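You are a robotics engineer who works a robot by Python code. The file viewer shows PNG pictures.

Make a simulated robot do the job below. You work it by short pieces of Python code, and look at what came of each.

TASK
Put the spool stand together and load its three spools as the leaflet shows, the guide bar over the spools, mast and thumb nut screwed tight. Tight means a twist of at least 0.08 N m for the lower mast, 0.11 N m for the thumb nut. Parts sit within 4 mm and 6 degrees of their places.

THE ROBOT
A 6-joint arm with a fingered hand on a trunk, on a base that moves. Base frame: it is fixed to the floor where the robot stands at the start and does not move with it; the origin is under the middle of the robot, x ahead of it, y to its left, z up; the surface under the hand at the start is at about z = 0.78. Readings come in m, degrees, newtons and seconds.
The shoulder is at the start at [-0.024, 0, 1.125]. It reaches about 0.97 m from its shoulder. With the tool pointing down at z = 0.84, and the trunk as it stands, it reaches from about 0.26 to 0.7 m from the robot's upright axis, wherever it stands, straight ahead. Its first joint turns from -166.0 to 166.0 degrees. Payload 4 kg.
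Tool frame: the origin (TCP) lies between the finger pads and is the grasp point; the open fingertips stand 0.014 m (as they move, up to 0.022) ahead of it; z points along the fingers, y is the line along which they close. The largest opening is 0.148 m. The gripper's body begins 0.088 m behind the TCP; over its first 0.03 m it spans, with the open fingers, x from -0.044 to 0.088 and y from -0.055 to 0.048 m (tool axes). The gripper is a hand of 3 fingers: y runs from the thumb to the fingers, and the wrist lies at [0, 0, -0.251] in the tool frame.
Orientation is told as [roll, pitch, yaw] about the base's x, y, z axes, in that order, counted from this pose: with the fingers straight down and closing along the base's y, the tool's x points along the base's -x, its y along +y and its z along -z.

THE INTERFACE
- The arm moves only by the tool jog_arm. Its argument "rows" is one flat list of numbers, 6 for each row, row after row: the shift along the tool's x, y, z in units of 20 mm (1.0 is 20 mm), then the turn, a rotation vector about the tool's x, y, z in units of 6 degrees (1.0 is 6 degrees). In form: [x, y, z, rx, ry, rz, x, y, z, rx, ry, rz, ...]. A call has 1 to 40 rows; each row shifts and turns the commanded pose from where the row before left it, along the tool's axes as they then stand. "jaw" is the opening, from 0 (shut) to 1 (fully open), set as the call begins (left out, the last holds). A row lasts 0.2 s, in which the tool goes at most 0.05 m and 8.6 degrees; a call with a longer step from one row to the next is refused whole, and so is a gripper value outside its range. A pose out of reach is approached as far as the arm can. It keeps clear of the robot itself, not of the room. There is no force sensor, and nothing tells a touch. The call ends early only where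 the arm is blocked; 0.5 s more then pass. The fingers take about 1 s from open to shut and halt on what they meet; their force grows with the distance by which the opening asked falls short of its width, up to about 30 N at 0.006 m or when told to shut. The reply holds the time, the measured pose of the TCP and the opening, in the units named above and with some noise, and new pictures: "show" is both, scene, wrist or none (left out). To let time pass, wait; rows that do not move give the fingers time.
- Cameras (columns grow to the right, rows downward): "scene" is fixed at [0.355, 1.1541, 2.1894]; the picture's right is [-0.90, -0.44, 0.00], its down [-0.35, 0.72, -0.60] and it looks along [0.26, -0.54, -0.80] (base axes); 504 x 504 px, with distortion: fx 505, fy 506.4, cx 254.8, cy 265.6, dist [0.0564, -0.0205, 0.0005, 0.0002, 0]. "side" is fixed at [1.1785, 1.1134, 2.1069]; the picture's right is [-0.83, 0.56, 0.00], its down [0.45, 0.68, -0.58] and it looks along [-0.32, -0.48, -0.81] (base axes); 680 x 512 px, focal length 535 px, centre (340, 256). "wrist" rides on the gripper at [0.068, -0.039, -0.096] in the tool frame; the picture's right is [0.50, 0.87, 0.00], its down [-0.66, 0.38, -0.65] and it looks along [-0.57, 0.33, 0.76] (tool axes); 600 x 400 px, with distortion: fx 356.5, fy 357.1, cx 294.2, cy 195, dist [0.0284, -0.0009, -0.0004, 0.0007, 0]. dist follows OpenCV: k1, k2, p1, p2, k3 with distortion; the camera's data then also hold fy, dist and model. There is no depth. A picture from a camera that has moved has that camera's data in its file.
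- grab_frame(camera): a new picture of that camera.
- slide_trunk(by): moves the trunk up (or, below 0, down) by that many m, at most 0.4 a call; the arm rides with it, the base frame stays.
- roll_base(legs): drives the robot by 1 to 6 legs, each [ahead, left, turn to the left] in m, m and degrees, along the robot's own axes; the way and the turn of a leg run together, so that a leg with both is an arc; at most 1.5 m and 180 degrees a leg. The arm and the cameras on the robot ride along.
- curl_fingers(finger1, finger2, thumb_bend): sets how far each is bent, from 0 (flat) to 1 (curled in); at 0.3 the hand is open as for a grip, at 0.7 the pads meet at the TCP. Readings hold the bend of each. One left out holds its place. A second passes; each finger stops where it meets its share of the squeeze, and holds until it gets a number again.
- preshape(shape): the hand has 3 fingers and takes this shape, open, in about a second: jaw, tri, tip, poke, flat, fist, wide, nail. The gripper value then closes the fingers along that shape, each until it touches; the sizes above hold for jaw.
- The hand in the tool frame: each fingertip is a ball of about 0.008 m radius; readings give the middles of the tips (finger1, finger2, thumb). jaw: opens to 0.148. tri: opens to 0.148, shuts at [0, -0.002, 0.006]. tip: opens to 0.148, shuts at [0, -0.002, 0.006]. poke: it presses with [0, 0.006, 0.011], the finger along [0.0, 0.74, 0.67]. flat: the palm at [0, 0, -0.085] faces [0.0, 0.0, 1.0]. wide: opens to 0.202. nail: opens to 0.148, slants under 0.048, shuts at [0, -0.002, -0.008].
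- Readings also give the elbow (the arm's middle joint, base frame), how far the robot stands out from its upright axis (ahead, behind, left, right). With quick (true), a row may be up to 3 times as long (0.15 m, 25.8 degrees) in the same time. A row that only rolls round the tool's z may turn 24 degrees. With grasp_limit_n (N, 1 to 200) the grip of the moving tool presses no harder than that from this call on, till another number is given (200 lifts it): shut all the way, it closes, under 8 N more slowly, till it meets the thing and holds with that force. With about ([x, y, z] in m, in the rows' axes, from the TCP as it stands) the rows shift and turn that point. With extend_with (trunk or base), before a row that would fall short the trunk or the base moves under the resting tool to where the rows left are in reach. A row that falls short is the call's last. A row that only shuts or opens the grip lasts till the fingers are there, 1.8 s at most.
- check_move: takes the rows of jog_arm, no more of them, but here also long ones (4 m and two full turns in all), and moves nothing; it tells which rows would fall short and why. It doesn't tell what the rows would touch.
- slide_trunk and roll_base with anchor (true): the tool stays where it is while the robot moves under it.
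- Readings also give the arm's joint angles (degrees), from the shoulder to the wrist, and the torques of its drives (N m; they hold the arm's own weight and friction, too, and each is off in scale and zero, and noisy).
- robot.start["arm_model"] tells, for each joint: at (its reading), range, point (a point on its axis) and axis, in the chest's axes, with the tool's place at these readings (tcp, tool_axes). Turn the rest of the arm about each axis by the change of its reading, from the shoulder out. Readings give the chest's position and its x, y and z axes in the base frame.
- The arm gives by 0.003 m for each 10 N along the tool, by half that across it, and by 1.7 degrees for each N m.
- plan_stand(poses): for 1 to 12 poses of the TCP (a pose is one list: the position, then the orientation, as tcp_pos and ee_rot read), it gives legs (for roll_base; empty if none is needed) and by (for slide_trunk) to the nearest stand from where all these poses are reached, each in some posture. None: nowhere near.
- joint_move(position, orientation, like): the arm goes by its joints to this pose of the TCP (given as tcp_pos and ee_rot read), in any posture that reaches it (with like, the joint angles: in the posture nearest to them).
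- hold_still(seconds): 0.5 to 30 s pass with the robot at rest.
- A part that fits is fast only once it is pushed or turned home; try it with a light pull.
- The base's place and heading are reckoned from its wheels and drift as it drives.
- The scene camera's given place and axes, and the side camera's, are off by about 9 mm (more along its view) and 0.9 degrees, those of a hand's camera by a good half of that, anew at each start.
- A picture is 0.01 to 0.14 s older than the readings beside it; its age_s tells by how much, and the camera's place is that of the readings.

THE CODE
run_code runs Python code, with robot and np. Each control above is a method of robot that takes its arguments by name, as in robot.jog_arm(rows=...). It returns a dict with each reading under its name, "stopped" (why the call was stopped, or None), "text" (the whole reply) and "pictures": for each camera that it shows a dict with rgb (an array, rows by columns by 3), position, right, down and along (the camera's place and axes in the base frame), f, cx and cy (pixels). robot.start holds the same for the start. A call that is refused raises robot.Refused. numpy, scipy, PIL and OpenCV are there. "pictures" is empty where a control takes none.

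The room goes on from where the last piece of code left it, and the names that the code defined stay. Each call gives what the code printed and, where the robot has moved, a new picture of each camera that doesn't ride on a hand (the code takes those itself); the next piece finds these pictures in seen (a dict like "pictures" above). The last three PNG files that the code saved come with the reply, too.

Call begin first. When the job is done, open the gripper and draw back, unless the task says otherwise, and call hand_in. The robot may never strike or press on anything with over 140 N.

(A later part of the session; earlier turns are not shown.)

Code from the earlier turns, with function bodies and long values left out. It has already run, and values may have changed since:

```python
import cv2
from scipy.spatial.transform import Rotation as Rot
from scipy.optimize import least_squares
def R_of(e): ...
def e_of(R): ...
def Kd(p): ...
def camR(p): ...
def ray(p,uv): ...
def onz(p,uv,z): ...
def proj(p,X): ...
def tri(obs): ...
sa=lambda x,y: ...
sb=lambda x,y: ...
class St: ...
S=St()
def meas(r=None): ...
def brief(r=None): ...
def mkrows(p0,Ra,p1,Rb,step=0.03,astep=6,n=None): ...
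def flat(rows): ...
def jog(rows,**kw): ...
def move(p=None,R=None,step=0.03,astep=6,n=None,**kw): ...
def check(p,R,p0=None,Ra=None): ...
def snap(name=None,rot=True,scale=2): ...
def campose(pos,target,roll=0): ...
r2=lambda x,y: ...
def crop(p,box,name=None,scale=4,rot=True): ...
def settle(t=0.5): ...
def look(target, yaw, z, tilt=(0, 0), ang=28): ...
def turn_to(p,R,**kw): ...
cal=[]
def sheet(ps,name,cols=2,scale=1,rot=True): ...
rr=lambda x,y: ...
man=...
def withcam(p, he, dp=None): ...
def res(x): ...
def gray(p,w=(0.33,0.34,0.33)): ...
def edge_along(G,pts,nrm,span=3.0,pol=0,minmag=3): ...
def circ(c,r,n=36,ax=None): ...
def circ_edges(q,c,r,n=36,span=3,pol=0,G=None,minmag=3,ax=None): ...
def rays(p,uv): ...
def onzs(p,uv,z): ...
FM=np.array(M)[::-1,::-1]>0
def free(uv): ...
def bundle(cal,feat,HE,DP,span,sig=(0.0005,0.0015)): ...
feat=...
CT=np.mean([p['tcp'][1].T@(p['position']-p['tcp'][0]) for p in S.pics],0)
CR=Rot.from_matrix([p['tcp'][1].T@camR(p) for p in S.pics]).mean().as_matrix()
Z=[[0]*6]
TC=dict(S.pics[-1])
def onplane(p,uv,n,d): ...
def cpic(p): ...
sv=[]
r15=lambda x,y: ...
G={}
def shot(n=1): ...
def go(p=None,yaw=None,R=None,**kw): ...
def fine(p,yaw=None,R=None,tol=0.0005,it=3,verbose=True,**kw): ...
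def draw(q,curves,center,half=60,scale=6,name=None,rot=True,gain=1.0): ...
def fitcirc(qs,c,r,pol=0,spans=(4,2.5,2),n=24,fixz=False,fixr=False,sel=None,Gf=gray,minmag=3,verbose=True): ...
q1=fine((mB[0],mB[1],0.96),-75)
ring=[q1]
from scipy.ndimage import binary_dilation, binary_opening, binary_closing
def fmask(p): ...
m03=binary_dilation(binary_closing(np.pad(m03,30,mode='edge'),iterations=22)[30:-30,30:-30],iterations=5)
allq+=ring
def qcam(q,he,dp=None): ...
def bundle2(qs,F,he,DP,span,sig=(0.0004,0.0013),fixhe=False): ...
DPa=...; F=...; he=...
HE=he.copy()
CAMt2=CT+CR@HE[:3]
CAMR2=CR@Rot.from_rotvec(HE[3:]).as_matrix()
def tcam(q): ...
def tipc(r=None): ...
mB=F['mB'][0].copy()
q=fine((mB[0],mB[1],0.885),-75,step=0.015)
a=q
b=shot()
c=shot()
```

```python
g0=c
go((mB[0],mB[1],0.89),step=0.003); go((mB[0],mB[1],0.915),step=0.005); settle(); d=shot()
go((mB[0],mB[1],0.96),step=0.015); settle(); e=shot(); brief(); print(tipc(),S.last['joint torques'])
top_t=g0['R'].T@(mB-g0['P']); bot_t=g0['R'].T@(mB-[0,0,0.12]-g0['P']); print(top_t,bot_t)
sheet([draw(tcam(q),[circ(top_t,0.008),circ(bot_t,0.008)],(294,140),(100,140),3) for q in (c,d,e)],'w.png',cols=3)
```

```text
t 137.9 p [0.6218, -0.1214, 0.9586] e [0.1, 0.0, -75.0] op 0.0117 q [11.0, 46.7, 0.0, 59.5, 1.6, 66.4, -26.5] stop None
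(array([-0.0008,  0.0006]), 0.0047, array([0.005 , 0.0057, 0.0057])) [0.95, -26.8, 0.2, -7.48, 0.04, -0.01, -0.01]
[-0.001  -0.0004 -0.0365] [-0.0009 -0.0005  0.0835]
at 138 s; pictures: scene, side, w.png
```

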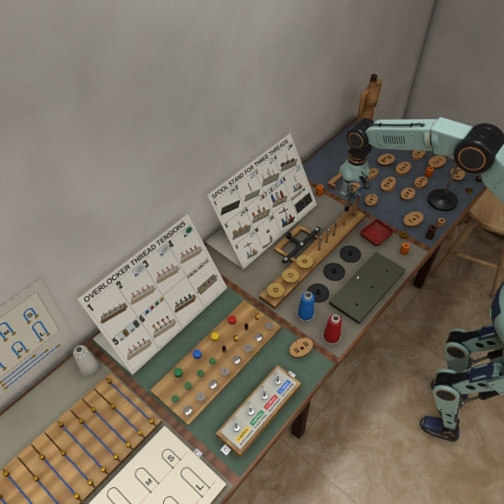

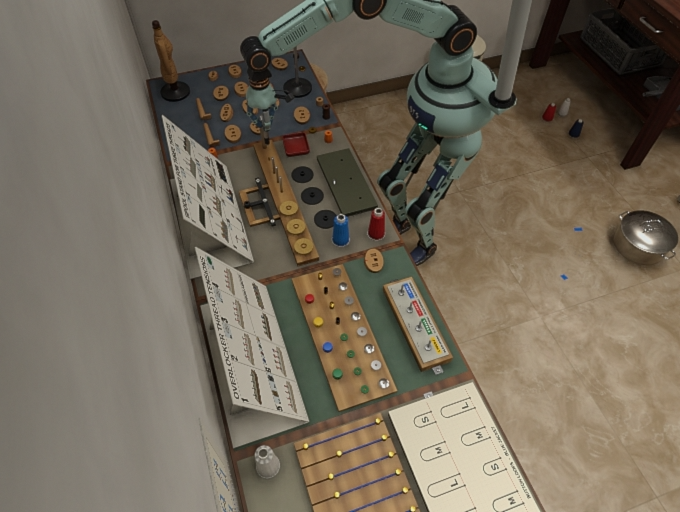

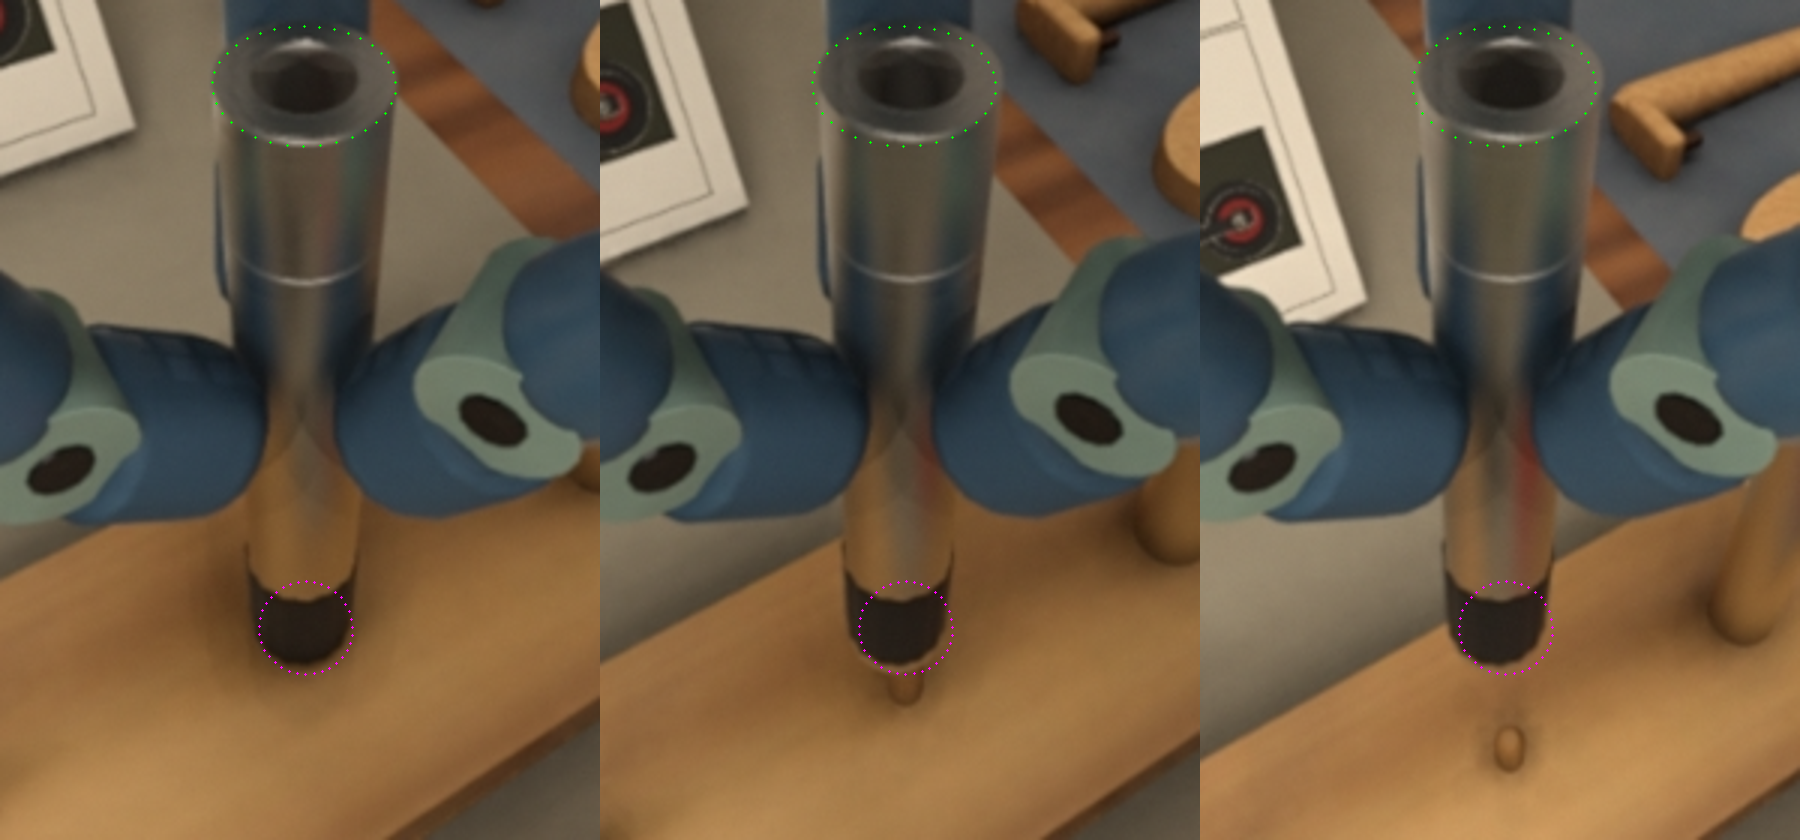

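```python
LM={n:F[n] for n in ['hL','hM','hR','dL','dM','dR','eyeL','eyeM','eyeR','c1']}
def hmask(q):
    m=fmask(q); m=binary_opening(m,iterations=2); return binary_dilation(m,iterations=6)
def loc(q,LMs=None,sig=(0.0006,0.0013),verbose=True,spans=(3,2),mask=None):
    LMs=LM if LMs is None else LMs; dp=np.zeros(6); Gq=gray(q); mk=hmask(q) if mask is None else mask
    for sp in spans:
        qq=qcam(q,HE,dp);obs=[];used=[]
        for n,(c,r,pol) in LMs.items():
            if (c-qq['position'])@qq['along']<0.05 or np.linalg.norm(c-qq['position'])>0.45: continue
            N=20 if r<0.01 else 40
            e,nr,ok=circ_edges(qq,c,r,N,sp,pol=pol,G=Gq,minmag=4)
            u=np.clip(np.round(e).astype(int),0,[599,399]); ok&=~mk[u[:,1],u[:,0]]
            if ok.sum()>N*(0.7 if r<0.01 else 0.45): obs.append((circ(c,r,N),e,nr,ok));used.append(n)
        if not obs:
            if verbose: print('  no landmarks')
            return q
        def res(x):
            Q=qcam(q,HE,x); return np.concatenate([np.sum((proj(Q,C)-e)*nr,1)[ok]/0.8 for C,e,nr,ok in obs]+[x/np.r_[[sig[0]]*3,[sig[1]]*3]])
        f=least_squares(res,dp,x_scale=0.001,loss='soft_l1'); dp=f.x
    if verbose: print('  loc',used,(dp[:3]*1000).round(2),np.degrees(dp[3:]).round(2),'rms',round(f.fun[:-6].std()*0.8,2))
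    return qcam(q,HE,dp)
rowd=F['hL'][0]-F['hR'][0];rowd[2]=0;rowd/=np.linalg.norm(rowd);nrm=np.array([rowd[1],-rowd[0],0]);print(rowd,np.degrees(np.arctan2(nrm[1],nrm[0])))
qa=[qcam(q,HE,DPa[i]) for i,q in enumerate(allq)]
X,err=tri([(qa[i],rr(*man[i]['st'])) for i in man]);print(X,err)
stud=F['hM'][0]+0.06*nrm; stud[2]=0.8115; print(stud)
go((mB[0],mB[1],0.99)); go((stud[0],stud[1],0.99),-10,step=0.02); go(yaw=55)
q=fine((stud[0],stud[1],0.935),55,step=0.015); q=loc(q); brief()
draw(q,[circ(stud,0.004),circ(stud-[0,0,0.0113],0.004),q['P']+circ(bot_t,0.008)@q['R'].T],(294,60),(40,50),8,'w1.png'); crop(q,(0,0,600,400),'w2.png',2)
```

```text
[0.2624 0.9649 0.    ] -15.215103672190784
[0.4966 0.0872 0.8119] [0.0005, 0.0006, 0.0003, 0.0007, 0.0001, 0.0008, 0.0005, 0.0007]
[0.4975 0.0869 0.8115]
 err mm [-1.7  1.1 -1. ] rot [0.01 0.15 0.02]
 err mm [-1.2  0.7  0.7] rot [-0.02  0.17  0.1 ]
 err mm [ 0.8 -0.8 -0.6] rot [-0.03  0.1   0.03]
  loc ['hM', 'dM'] [-0.27 -0.19 -0.32] [-0.02  0.03 -0.03] rms 0.2
t 148.5 p [0.4982, 0.0862, 0.9346] e [0.1, 0.1, 55.1] op 0.0113 q [-9.6, 29.8, 0.0, 97.2, -1.8, 45.7, -134.3] stop None
at 148 s; pictures: scene, side, w1.png, w2.png
```

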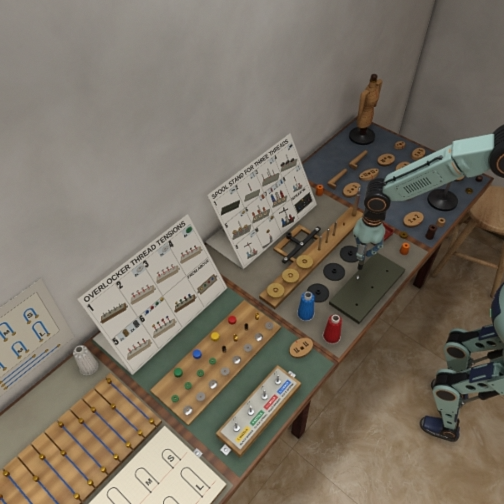

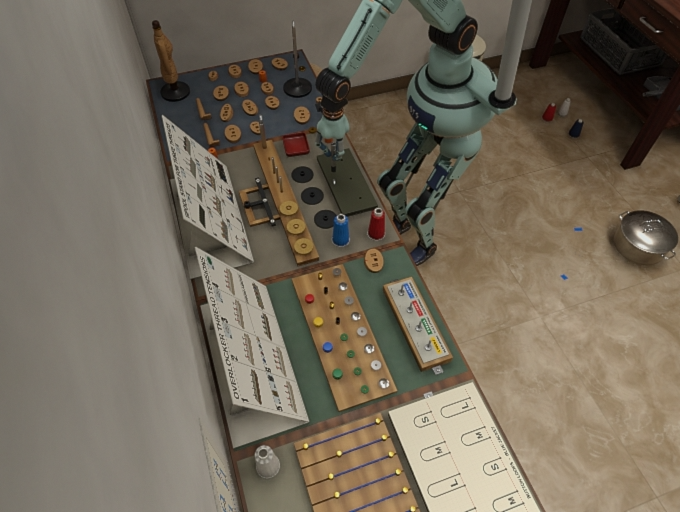

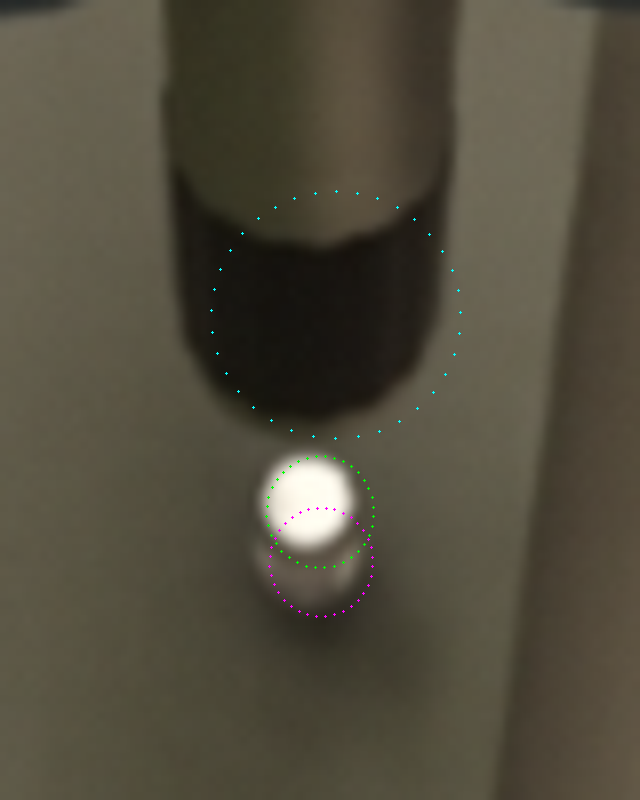

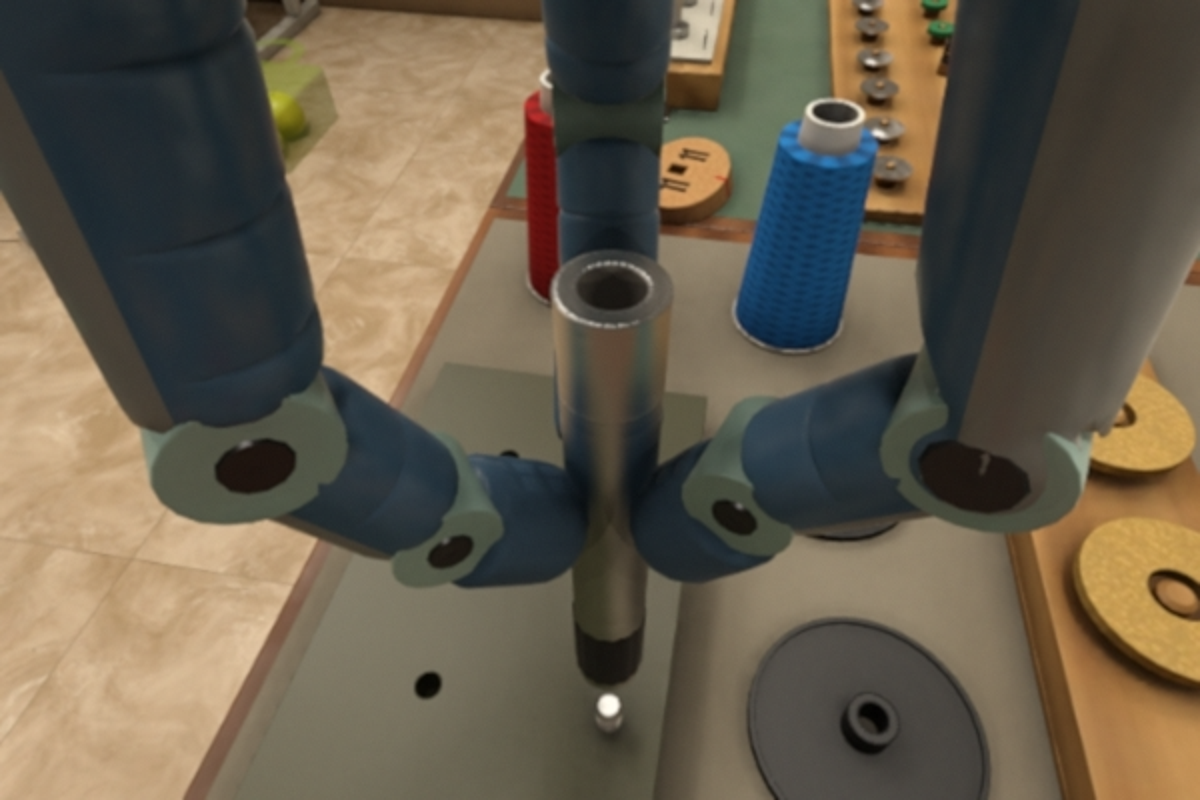

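```python
def uncrop(X,Y,center,half,scale):
    hx,hy=(half,half) if np.ndim(half)==0 else half
    x0,y0=int(round(center[0]))-hx,int(round(center[1]))-hy
    return (x0+(2*hx*scale-X)/scale-0.5,y0+(2*hy*scale-Y)/scale-0.5)
st_w=onz(q,uncrop(307,501,(294,60),(40,50),8),0.812); print(st_w)
bot_t=onz(tcam(q),uncrop(311,313,(294,60),(40,50),8),0.0835); print(bot_t)
stud=np.array([0.4966,0.0875,0.812])
def servo(target,pt_t,yaw=None,R=None,it=4,tol=0.0004,LMs=None,**kw):
    # bring the point pt_t (tool frame) to target, checked against landmarks
    Rc=R if R is not None else (S.R if yaw is None else R_of((0,0,yaw)))
    p=np.array(target)-Rc@pt_t; go(p,R=Rc,**kw)
    for i in range(it):
        settle(); q=loc(shot(),LMs); e=q['P']+q['R']@pt_t-target; print(' err mm',(e*1000).round(2))
        if np.abs(e[:2]).max()<tol and abs(e[2])<2*tol or i==it-1: break
        S.off=S.off+e*0.7; go(p)
    return q
q=servo(stud+[0,0,0.004],bot_t,step=0.008); brief(); print(S.last['joint torques'])
draw(q,[circ(stud,0.004),circ(stud-[0,0,0.012],0.004),q['P']+circ(bot_t,0.008)@q['R'].T],(294,60),(40,50),8,'w1.png')
```

```text
[0.4965 0.0876 0.812 ]
[0.     0.0008 0.0835]
  loc ['hL', 'hM', 'dM'] [-0.16 -0.69 -0.14] [ 0.    0.06 -0.05] rms 0.26
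 err mm [ 1.07 -1.15 -0.38]
  loc ['hL', 'hM', 'dM'] [ 0.15 -0.98 -0.61] [-0.01  0.06 -0.08] rms 0.26
 err mm [ 0.58 -0.18  0.14]
  loc ['hL', 'hM', 'dM'] [ 0.01 -0.81 -0.04] [ 0.01  0.06 -0.05] rms 0.26
 err mm [ 0.44  0.43 -0.29]
  loc ['hL', 'hM', 'dM'] [ 0.   -0.77 -0.06] [ 0.01  0.06 -0.05] rms 0.25
 err mm [ 0.44  0.41 -0.26]
t 154.1 p [0.4988, 0.0884, 0.8998] e [0.1, 0.1, 55.1] op 0.0114 q [-9.7, 33.2, 0.0, 97.8, -1.9, 41.6, -134.0] stop None
[-0.02, -22.18, 0.26, -6.03, 0.0, -0.06, -0.01]
at 154 s; pictures: scene, side, w1.png
```

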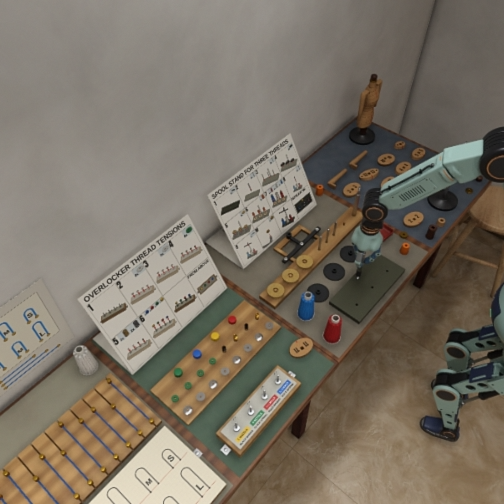

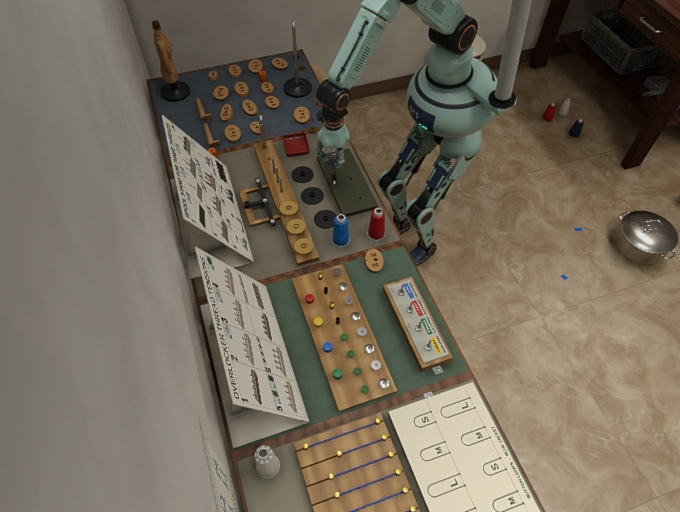

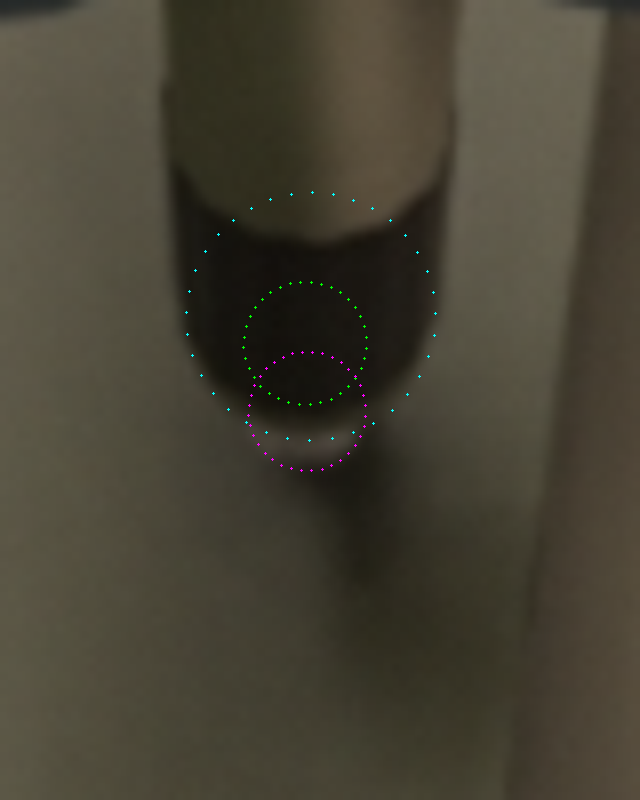

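```python
def track(q0,q1,c,h=(20,15),s=14):
    x,y=int(round(c[0])),int(round(c[1])); A=gray(q0).astype(np.float32);B=gray(q1).astype(np.float32)
    A=np.pad(A,60,mode='edge');B=np.pad(B,60,mode='edge');x+=60;y+=60
    T=A[y-h[1]:y+h[1]+1,x-h[0]:x+h[0]+1]; W=B[y-h[1]-s:y+h[1]+s+1,x-h[0]-s:x+h[0]+s+1]
    m=cv2.matchTemplate(W,T,cv2.TM_CCOEFF_NORMED); j,i=np.unravel_index(m.argmax(),m.shape)
    def sub(a,b,c): return 0.5*(a-c)/(a-2*b+c)
    dx=sub(*m[j,i-1:i+2]) if 0<i<2*s else 0; dy=sub(*m[j-1:j+2,i]) if 0<j<2*s else 0
    return np.array([i-s+dx,j-s+dy]).round(1),round(float(m.max()),2)
ref=q; tc=proj(TC,top_t)[0]; bc=proj(TC,bot_t)[0]
def mon(extra=''):
    q=loc(shot(),verbose=False); b=q['P']+q['R']@bot_t
    print(extra,'cmdz',round(S.p[2]+S.off[2],4),'P',q['P'].round(4),'botz',round(b[2],4),'tq',S.last['joint torques'],'top',track(ref,q,tc,(22,16)),'bot',track(ref,q,bc,(18,10),8)[0],'op',S.last['opening'])
    return q
for i in range(5):
    move(S.p-[0,0,0.0015]); q=mon()
```

```text
cmdz 0.898 P [0.4973 0.0871 0.8972] botz 0.8137 tq [-0.27, -22.13, 0.33, -6.21, -0.03, -0.01, 0.01] top (array([-0., -0.]), 1.0) bot [-0.  -0.1] op 0.0114
 cmdz 0.8965 P [0.4977 0.0874 0.8957] botz 0.8122 tq [-0.05, -22.46, 0.24, -5.83, -0.02, -0.01, 0.0] top (array([-0., -0.]), 1.0) bot [-0.1 -0.1] op 0.0114
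 cmdz 0.895 P [0.4976 0.0874 0.8943] botz 0.8108 tq [-0.06, -22.45, 0.35, -5.93, -0.01, -0.05, 0.0] top (array([-0., -0.]), 1.0) bot [-0.1 -0.1] op 0.0114
 cmdz 0.8935 P [0.4976 0.0874 0.893 ] botz 0.8095 tq [-0.06, -22.6, 0.19, -6.01, -0.01, -0.04, 0.0] top (array([-0., -0.]), 1.0) bot [-0.2 -0.1] op 0.0114
 cmdz 0.892 P [0.4977 0.0874 0.8913] botz 0.8078 tq [-0.07, -22.36, 0.35, -5.89, -0.01, -0.11, -0.01] top (array([-0., -0.]), 1.0) bot [-0.2 -0. ] op 0.0114
at 158 s; pictures: scene, side
```

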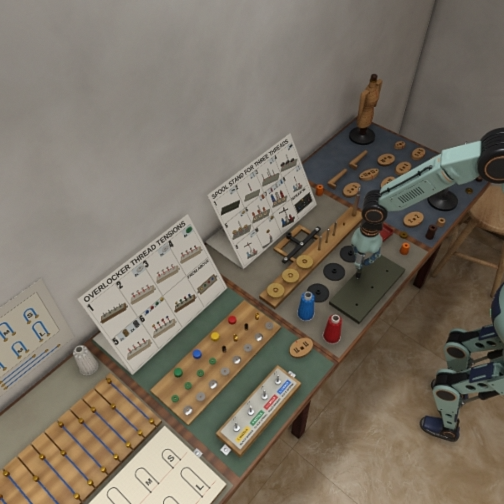

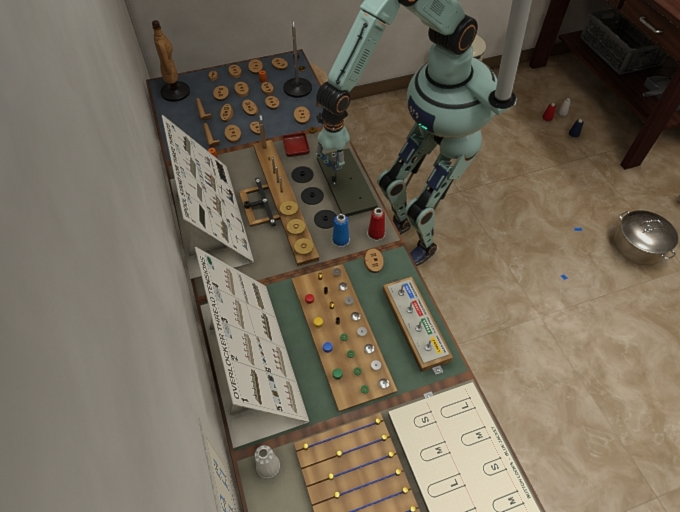

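```python
for i in range(7):
    move(S.p-[0,0,0.001]); q=mon()
    if S.last['joint torques'][3]>-5.1: break
draw(q,[circ(stud-[0,0,0.012],0.008),q['P']+circ(bot_t,0.008)@q['R'].T],(294,60),(40,50),6,'w1.png')
```

```text
cmdz 0.891 P [0.4977 0.0874 0.8906] botz 0.8071 tq [-0.12, -21.9, 0.31, -5.96, -0.03, -0.13, 0.0] top (array([-0., -0.]), 1.0) bot [-0.2 -0. ] op 0.0114
 cmdz 0.89 P [0.4969 0.0869 0.8882] botz 0.8047 tq [-0.62, -23.36, 0.32, -7.34, 0.08, -0.61, 0.03] top (array([ 3.9, -1.3]), 0.96) bot [-2.  -0.4] op 0.0113
 cmdz 0.889 P [0.4969 0.0869 0.8881] botz 0.8046 tq [-0.72, -23.17, 0.27, -7.13, 0.15, -0.79, 0.0] top (array([ 3.6, -1.1]), 0.96) bot [-1.9 -0.5] op 0.0113
 cmdz 0.888 P [0.4967 0.0869 0.8879] botz 0.8044 tq [-0.3, -21.33, 0.37, -5.57, 0.06, -0.32, -0.02] top (array([ 3. , -0.3]), 0.96) bot [-1.9 -0.2] op 0.0114
 cmdz 0.887 P [0.4966 0.0869 0.8879] botz 0.8044 tq [-0.12, -20.79, 0.2, -5.47, 0.06, -0.26, 0.02] top (array([ 2.8, -0.1]), 0.97) bot [-2.1 -0. ] op 0.0114
 cmdz 0.886 P [0.4965 0.087  0.8876] botz 0.8041 tq [-0.1, -19.33, 0.34, -4.74, 0.01, -0.15, 0.03] top (array([2.6, 0.8]), 0.96) bot [-2.   0.2] op 0.0116
at 162 s; pictures: scene, side, w1.png
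```

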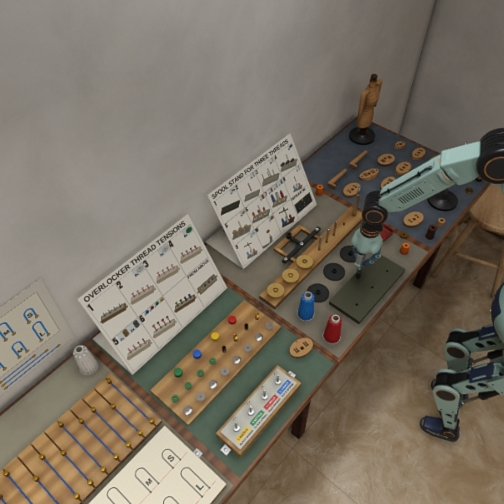

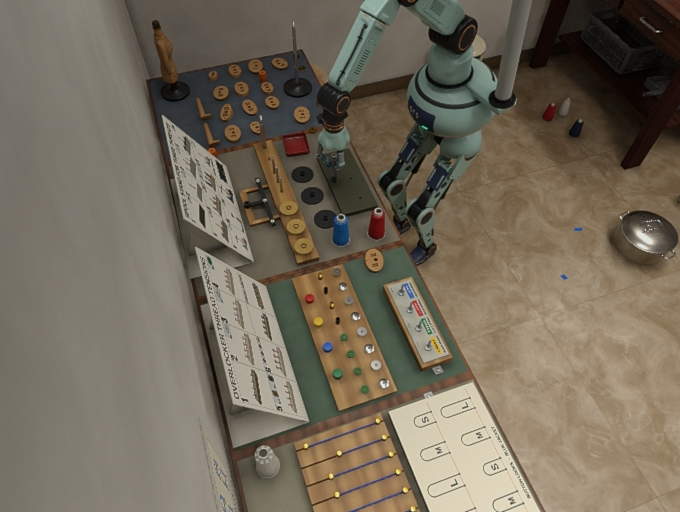

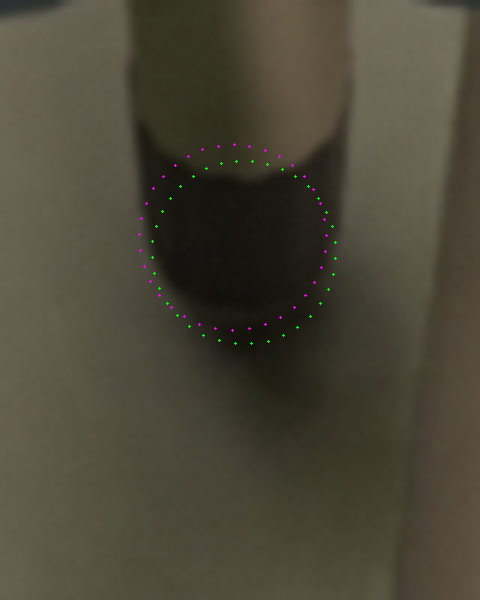

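```python
def yaw_now(): 
    return float(e_of(S.R)[2])
def spin(deg,dz=0,per=15,**kw):
    n=max(1,int(np.ceil(abs(deg)/per)))
    if dz==0: return jog([[0,0,0,0,0,deg/n/6]]*n,**kw)
    n=max(1,int(np.ceil(abs(deg)/min(per,8))))
    return jog([[0,0,-dz/n/0.02,0,0,deg/n/6]]*n,**kw)
move(S.p+[0,0,0.001],grasp_limit_n=6,jaw=0); q=mon()
for i in range(9):
    spin(32,-0.0001); q=mon('j7 %.0f'%S.last['joint angles'][6])
    if abs(S.last['joint torques'][6])>0.07: break
```

```text
cmdz 0.887 P [0.4964 0.0869 0.8878] botz 0.8043 tq [-0.1, -20.21, 0.29, -5.02, 0.03, -0.16, -0.01] top (array([2. , 0.1]), 0.98) bot [-2.3  0.4] op 0.0117
j7 -102 cmdz 0.8869 P [0.4961 0.0893 0.8887] botz 0.8052 tq [-0.08, -20.51, 0.26, -5.13, -0.01, -0.19, -0.05] top (array([ 1.8, -0.1]), 0.92) bot [-3.4 -0.7] op 0.0125
j7 -70 cmdz 0.8868 P [0.4966 0.0873 0.8876] botz 0.8041 tq [1.07, -20.44, 0.23, -6.52, -0.17, -0.67, 0.05] top (array([ 1.5, -1. ]), 0.9) bot [-5.  -4.3] op 0.0126
j7 -38 cmdz 0.8867 P [0.4964 0.0866 0.8883] botz 0.8048 tq [1.43, -20.17, 0.28, -5.57, -0.29, -0.22, -0.01] top (array([ 1.3, -1.4]), 0.87) bot [-2.3 -1.8] op 0.0127
j7 -6 cmdz 0.8866 P [0.4949 0.0888 0.8878] botz 0.8043 tq [1.73, -20.53, 0.34, -5.63, -0.31, -0.16, 0.0] top (array([ 1.5, -2.1]), 0.86) bot [-2.2 -2.2] op 0.0127
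j7 26 cmdz 0.8865 P [0.4975 0.0889 0.8875] botz 0.804 tq [-0.16, -21.89, 0.36, -5.82, 0.0, -0.24, 0.0] top (array([-0.5, -2.7]), 0.76) bot [-2.2 -2.9] op 0.0128
j7 58 cmdz 0.8864 P [0.4971 0.0867 0.8871] botz 0.8036 tq [-0.22, -22.04, 0.36, -5.81, 0.07, -0.2, -0.03] top (array([-1.6, -2.3]), 0.76) bot [-3.5 -1.8] op 0.013
j7 90 cmdz 0.8863 P [0.4976 0.0864 0.8867] botz 0.8032 tq [-0.44, -22.46, 0.35, -5.63, 0.02, -0.24, 0.0] top (array([-1.1, -2.3]), 0.7) bot [-3.5 -3.1] op 0.0128
j7 122 cmdz 0.8862 P [0.4969 0.0864 0.8872] botz 0.8037 tq [-0.04, -22.11, 0.15, -6.09, 0.08, -0.49, 0.0] top (array([-0.9,  0.2]), 0.73) bot [-2.6 -1.3] op 0.0128
j7 154 cmdz 0.8861 P [0.497  0.0867 0.8875] botz 0.804 tq [0.49, -20.91, 0.2, -5.38, 0.09, -0.32, 0.03] top (array([-0.9,  2.2]), 0.75) bot [-1.8 -1.4] op 0.0129
at 173 s; pictures: scene, side
```

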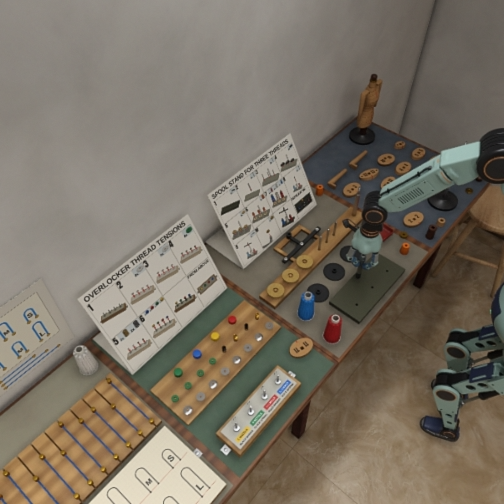

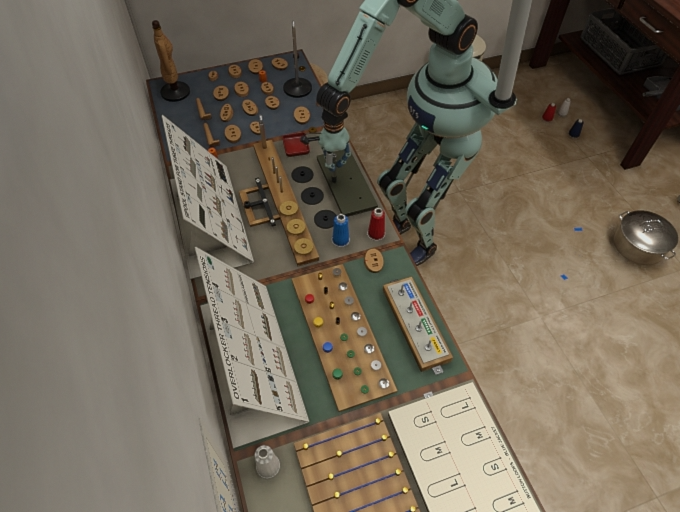

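```python
jog(Z*3,jaw=0.25); qs=[]
for k in range(4):
    settle(); qs.append(loc(shot()))
    if k<3: spin(-104,per=22)
brief()
x=fitcirc(qs,np.array([stud[0],stud[1],0.924]),0.0046,pol=1,spans=(5,3,2))
sheet([draw(q,[circ(x[:3],0.008),circ(x[:3],x[3]),circ(stud-[0,0,0.012],0.008)],(294,150),(60,150),3) for q in qs],'w.png',cols=4)
```

```text
no landmarks
  loc ['hM', 'dR', 'c1'] [ 0.11  0.2  -1.08] [0.03 0.07 0.08] rms 0.26
  loc ['hL', 'dL', 'dM', 'eyeM'] [ 0.02 -0.21 -0.63] [-0.17  0.02 -0.03] rms 0.4
  no landmarks
t 180.7 p [0.4968, 0.0874, 0.8877] e [0.1, -0.1, 79.4] op 0.0373 q [-9.6, 34.4, 0.0, 98.2, -1.9, 40.1, -158.4] stop None
  circle [0.4962 0.0877 0.9251 0.0047] rms px 0.8 n 96
at 181 s; pictures: scene, side, w.png
```

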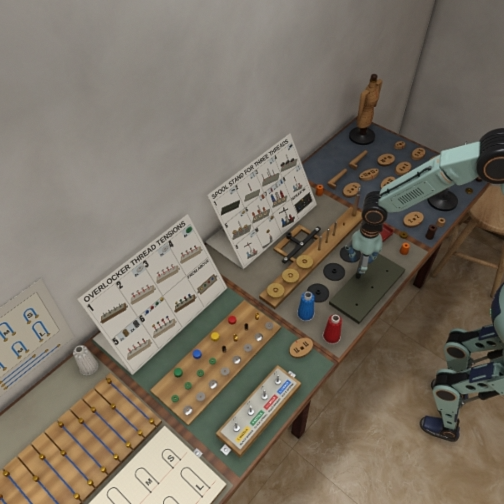

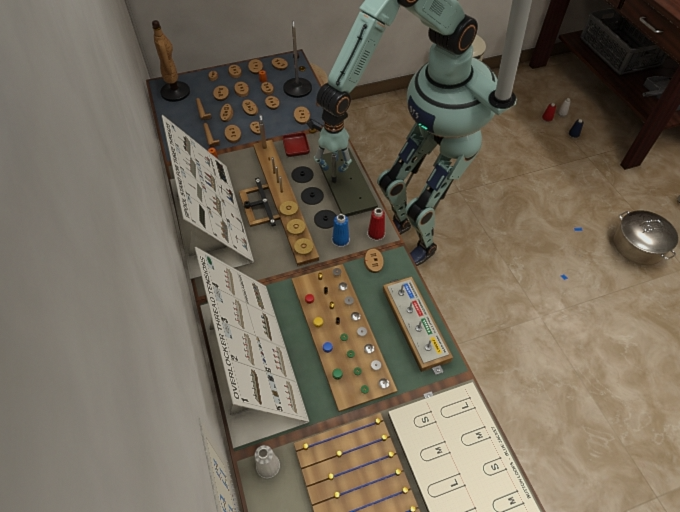

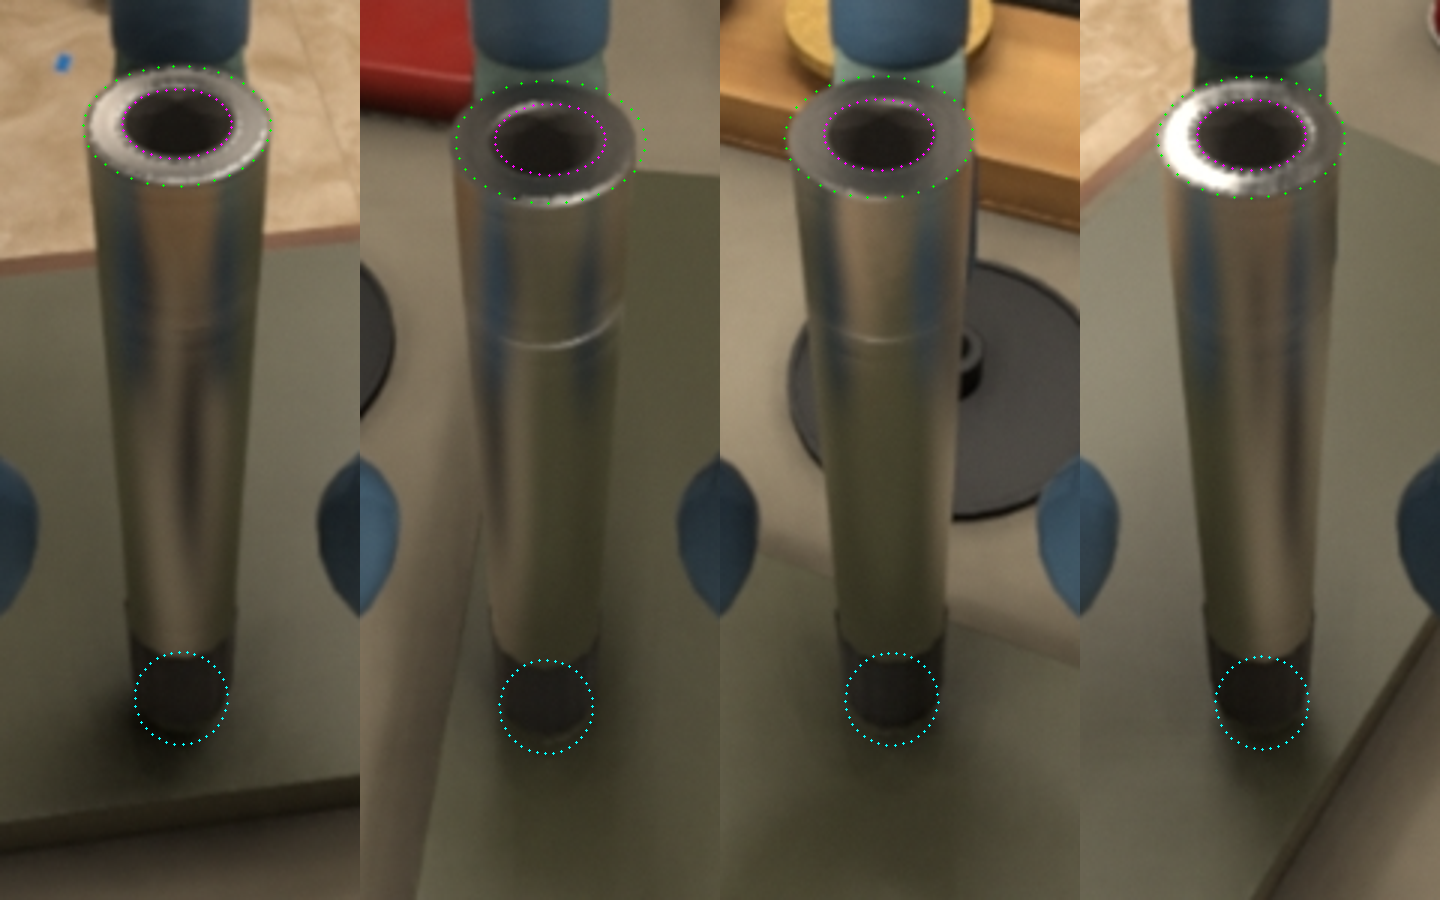

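```python
def stroke(total=315,stepd=35,lim=6,dz=-0.001,thr=0.07,openj=0.25,release=True):
    z0=S.p[2]
    jog(Z*4,jaw=0,grasp_limit_n=lim); out=[];done=0;hit=False
    n=int(round(total/stepd))
    for i in range(n):
        spin(stepd,dz/n); done+=stepd; t=S.last['joint torques']; out.append((round(S.last['joint angles'][6]),t[6],round(t[3],1),round(t[0],1)))
        if abs(t[6])>thr: hit=True;break
    print('op',S.last['opening'],out)
    if hit or not release: return True,done,z0
    jog(Z*3,jaw=openj); spin(-done,per=22); move(np.r_[S.p[:2],z0]); return False,done,z0
def topz(z):
    settle(); q=shot(); t=onz(q,(0,0),0)
    x=fitcirc([tcam(q)],np.array([0,0,z]),0.0047,pol=1,spans=(6,4,2),fixz=True,fixr=True,verbose=False)
    uv=proj(TC,x[:3])[0]; return uv
print(topz(-0.037))
for k in range(2):
    hit,done,z0=stroke()
    if hit: break
    print(topz(-0.036),S.last['tcp_pos'])
```

```text
[296.6557 254.9492]
op 0.0109 [(-123, 0.01, -5.9, 0.7), (-88, 0.03, -5.8, 0.4), (-53, 0.03, -5.5, -0.0), (-18, 0.02, -6.0, -0.2), (17, 0.02, -6.3, 0.1), (52, 0.02, -7.7, 0.5), (87, -0.01, -6.8, -0.2), (122, 0.03, -6.4, 1.7), (156, -0.02, -6.0, 0.9)]
[298.4986 249.584 ] [0.4978, 0.0875, 0.8882]
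op 0.0105 [(-123, -0.02, -6.6, 0.0), (-88, 0.02, -8.0, 0.7), (-53, 0.01, -8.4, 1.5), (-18, 0.01, -7.3, 1.6), (17, 0.03, -8.4, -0.1), (52, 0.0, -7.9, 0.3), (87, 0.01, -7.2, 1.1), (122, 0.03, -7.2, 0.1), (157, -0.02, -6.9, 0.3)]
[298.5683 244.5169] [0.4977, 0.0869, 0.8901]
at 223 s; pictures: scene, side
```

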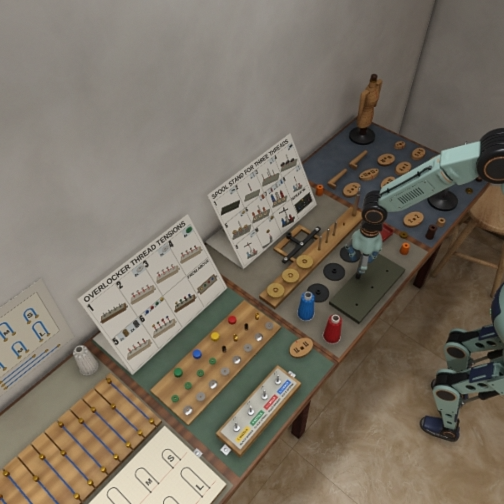

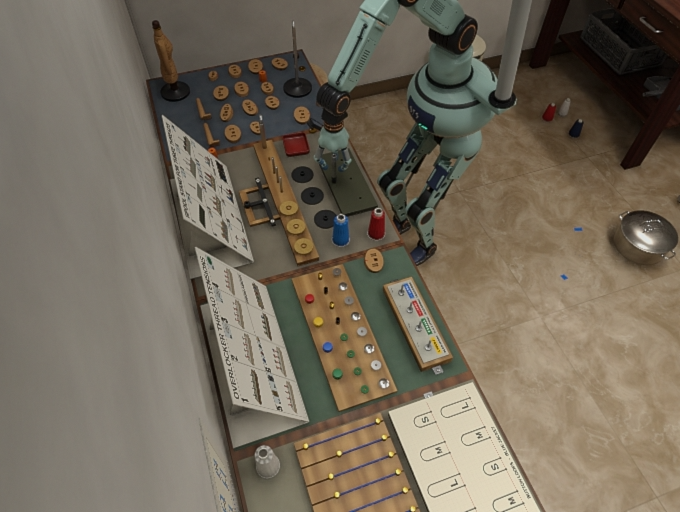

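```python
hit,done,z0=stroke(stepd=15,dz=-0.0015,thr=0.065); print(hit,done)
if not hit: print(topz(-0.034),S.last['tcp_pos'])
```

```text
op 0.0104 [(-143, 0.02, -6.0, 0.1), (-128, 0.01, -6.1, -0.0), (-113, -0.03, -6.4, -0.1), (-98, -0.03, -5.9, 0.2), (-83, -0.04, -6.5, -0.0), (-68, -0.02, -7.4, 0.7), (-53, 0.01, -8.1, -0.3), (-38, 0.0, -6.6, -1.0), (-23, 0.01, -7.4, -0.3), (-8, -0.01, -7.5, -0.6), (7, 0.01, -8.0, -0.6), (22, 0.03, -7.0, 0.2), (37, 0.0, -8.0, -0.0), (52, 0.02, -8.0, 1.1), (67, 0.03, -8.8, 1.3), (82, 0.01, -7.3, 0.2), (96, 0.06, -7.3, 1.4), (112, 0.02, -7.0, 1.4), (127, 0.04, -8.0, 0.2), (141, -0.01, -8.4, 1.3), (157, -0.03, -8.1, 0.5)]
False 315
[297.2243 236.1567] [0.4972, 0.0865, 0.8903]
at 248 s; pictures: scene, side
```

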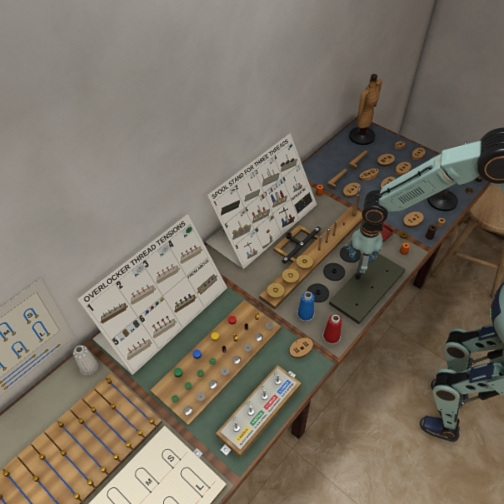

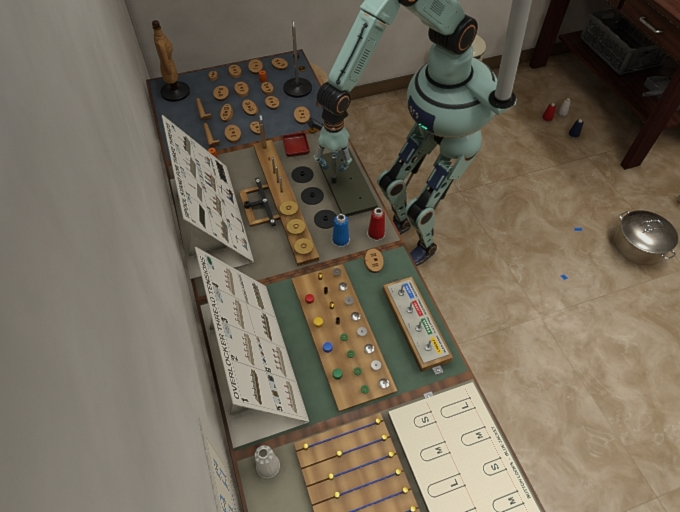

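```python
def ringfit(c,r,pol=1,n=4,d=104,show=True,**kw):
    qs=[]
    for k in range(n):
        settle(); qs.append(loc(shot()))
        if k<n-1: spin(d,per=22)
    spin(-d*(n-1),per=22)
    x=fitcirc(qs,np.array(c),r,pol=pol,spans=(8,5,3,2),**kw)
    print('P',np.mean([q['P'] for q in qs],0),'tracked',S.p+S.off)
    return x,qs
x,qs=ringfit([stud[0],stud[1],0.9215],0.0047)
sheet([draw(q,[circ(x[:3],0.008),circ(x[:3],x[3]),circ(stud-[0,0,0.012],0.008)],(294,150),(60,150),3,gain=1.5) for q in qs],'w.png',cols=4)
```

```text
no landmarks
  loc ['hL', 'dL', 'dM', 'eyeM'] [ 0.23 -0.07 -0.66] [-0.04  0.03 -0.09] rms 0.42
  loc ['hM', 'dR', 'c1'] [ 0.02 -0.05 -0.83] [-0.01  0.1  -0.04] rms 0.28
  no landmarks
  circle [0.4965 0.0875 0.9217 0.0046] rms px 0.83 n 96
P [0.497  0.0871 0.89  ] tracked [0.4973 0.087  0.8861]
at 257 s; pictures: scene, side, w.png
```

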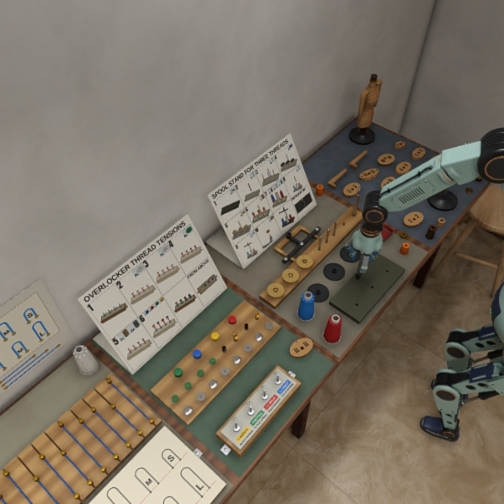

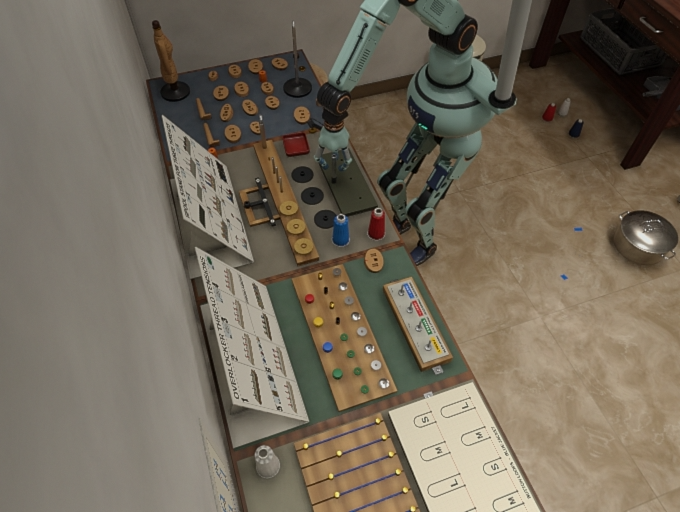

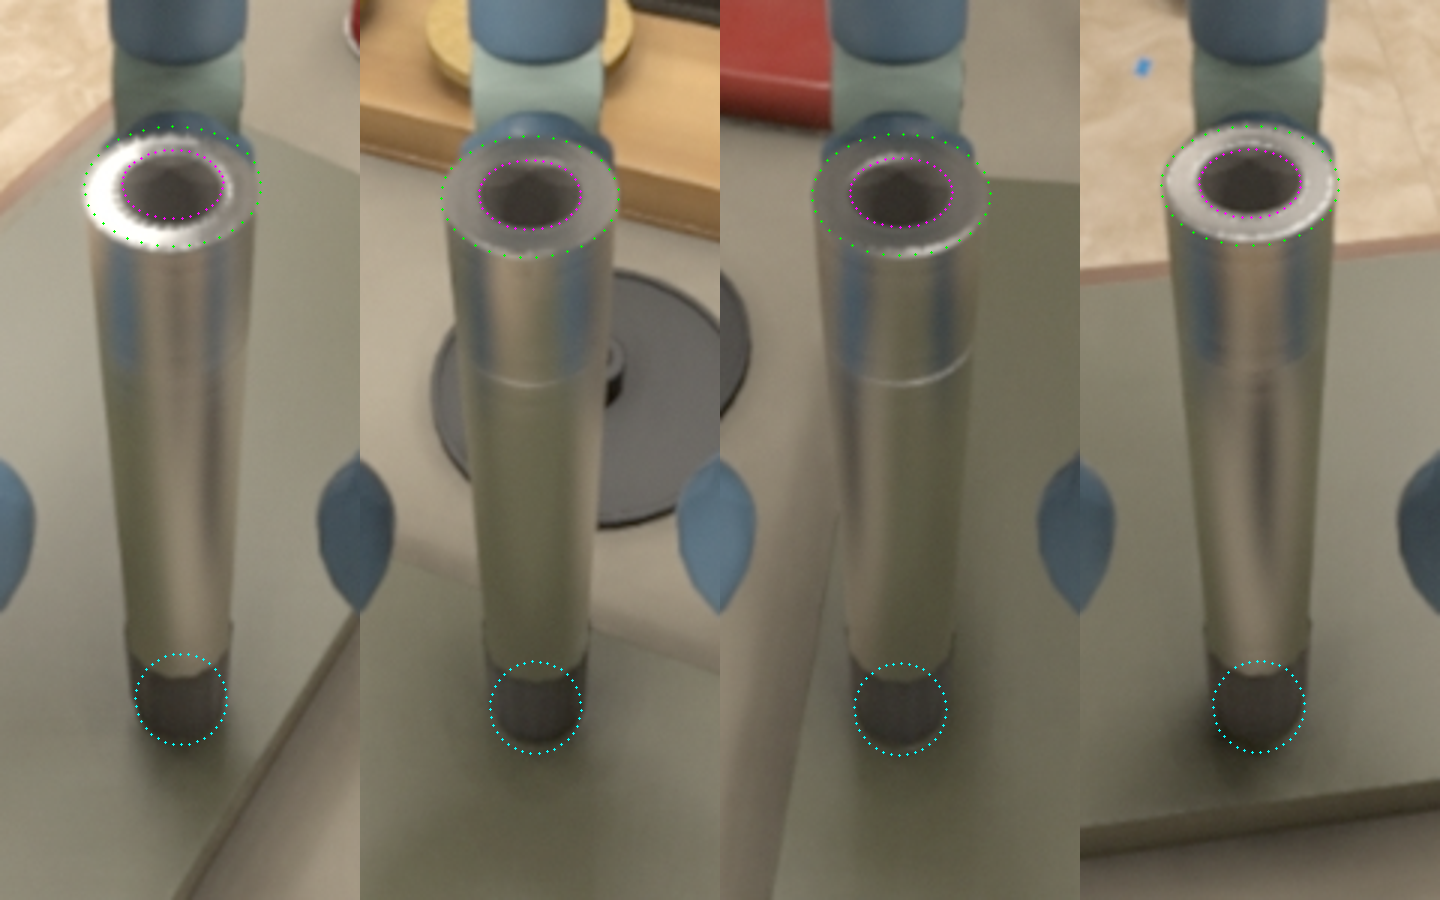

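```python
def mkrows(p0,Ra,p1,Rb,step=0.03,astep=6,n=None):
    rv=Rot.from_matrix(Ra.T@Rb).as_rotvec(); ang=np.degrees(np.linalg.norm(rv))
    if n is None: n=max(1,int(np.ceil(max(np.linalg.norm(p1-p0)/step,ang/astep)-1e-9)))
    rows=[];R=Ra.copy();p=np.array(p0,float)
    for i in range(1,n+1):
        pi=p0+(p1-p0)*i/n; Ri=Ra@Rot.from_rotvec(rv*i/n).as_matrix()
        d=np.round(R.T@(pi-p)/0.02,2); w=np.round(Rot.from_matrix(R.T@Ri).as_rotvec(degrees=True)/6,2)
        rows.append(list(d)+list(w)); p=p+R@d*0.02; R=R@Rot.from_rotvec(w*6,degrees=True).as_matrix()
    return rows
def spin(deg,dz=0,per=15,**kw):
    n=max(1,int(np.ceil(abs(deg)/per))); rows=[[0,0,0,0,0,round(deg/n/6,2)]]*n
    if round(dz/0.02,2)!=0: rows=[[0,0,round(-dz/0.02,2),0,0,0]]+rows
    return jog(rows,**kw)
def stroke(total=315,stepd=35,lim=6,pitch=0.00125,thr=0.07,openj=0.25,release=True,z00=0):
    z0=S.p[2]
    jog(Z*4,jaw=0,grasp_limit_n=lim); out=[];done=0;hit=False
    n=int(round(total/stepd))
    for i in range(n):
        spin(stepd,z0-z00-pitch*(done+stepd)/360-S.p[2]); done+=stepd; t=S.last['joint torques']; out.append((round(S.last['joint angles'][6]),t[6],round(t[3],1),round(t[0],1)))
        if abs(t[6])>thr: hit=True;break
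    print('op',S.last['opening'],out)
    if hit or not release: return True,done,z0
    jog(Z*3,jaw=openj); spin(-done,per=22); return False,done,z0
S.off=np.mean([q['P'] for q in qs],0)-S.p
go((0.4965,0.0875,0.886)); 
hit,done,z0=stroke(stepd=15,thr=0.075); print(hit,done)
if not hit: print(topz(-0.036),S.last['tcp_pos'],S.p+S.off)
```

```text
op 0.0125 [(-143, -0.03, -6.4, 0.1), (-128, 0.05, -7.1, -0.5), (-113, 0.04, -6.6, -0.4), (-98, 0.03, -6.0, 1.4), (-83, 0.03, -6.6, 1.8), (-68, -0.02, -6.3, 0.9), (-53, 0.0, -6.1, 2.0), (-38, 0.01, -5.1, 1.9), (-23, 0.01, -5.1, 1.6), (-8, 0.0, -4.3, 1.1), (8, 0.04, -4.2, 0.8), (22, -0.05, -4.7, 1.9), (37, 0.01, -4.4, 0.8), (52, 0.05, -4.5, 0.8), (67, 0.03, -5.1, -0.1), (82, 0.1, -3.9, 0.1)]
True 240
at 271 s; pictures: scene, side
```

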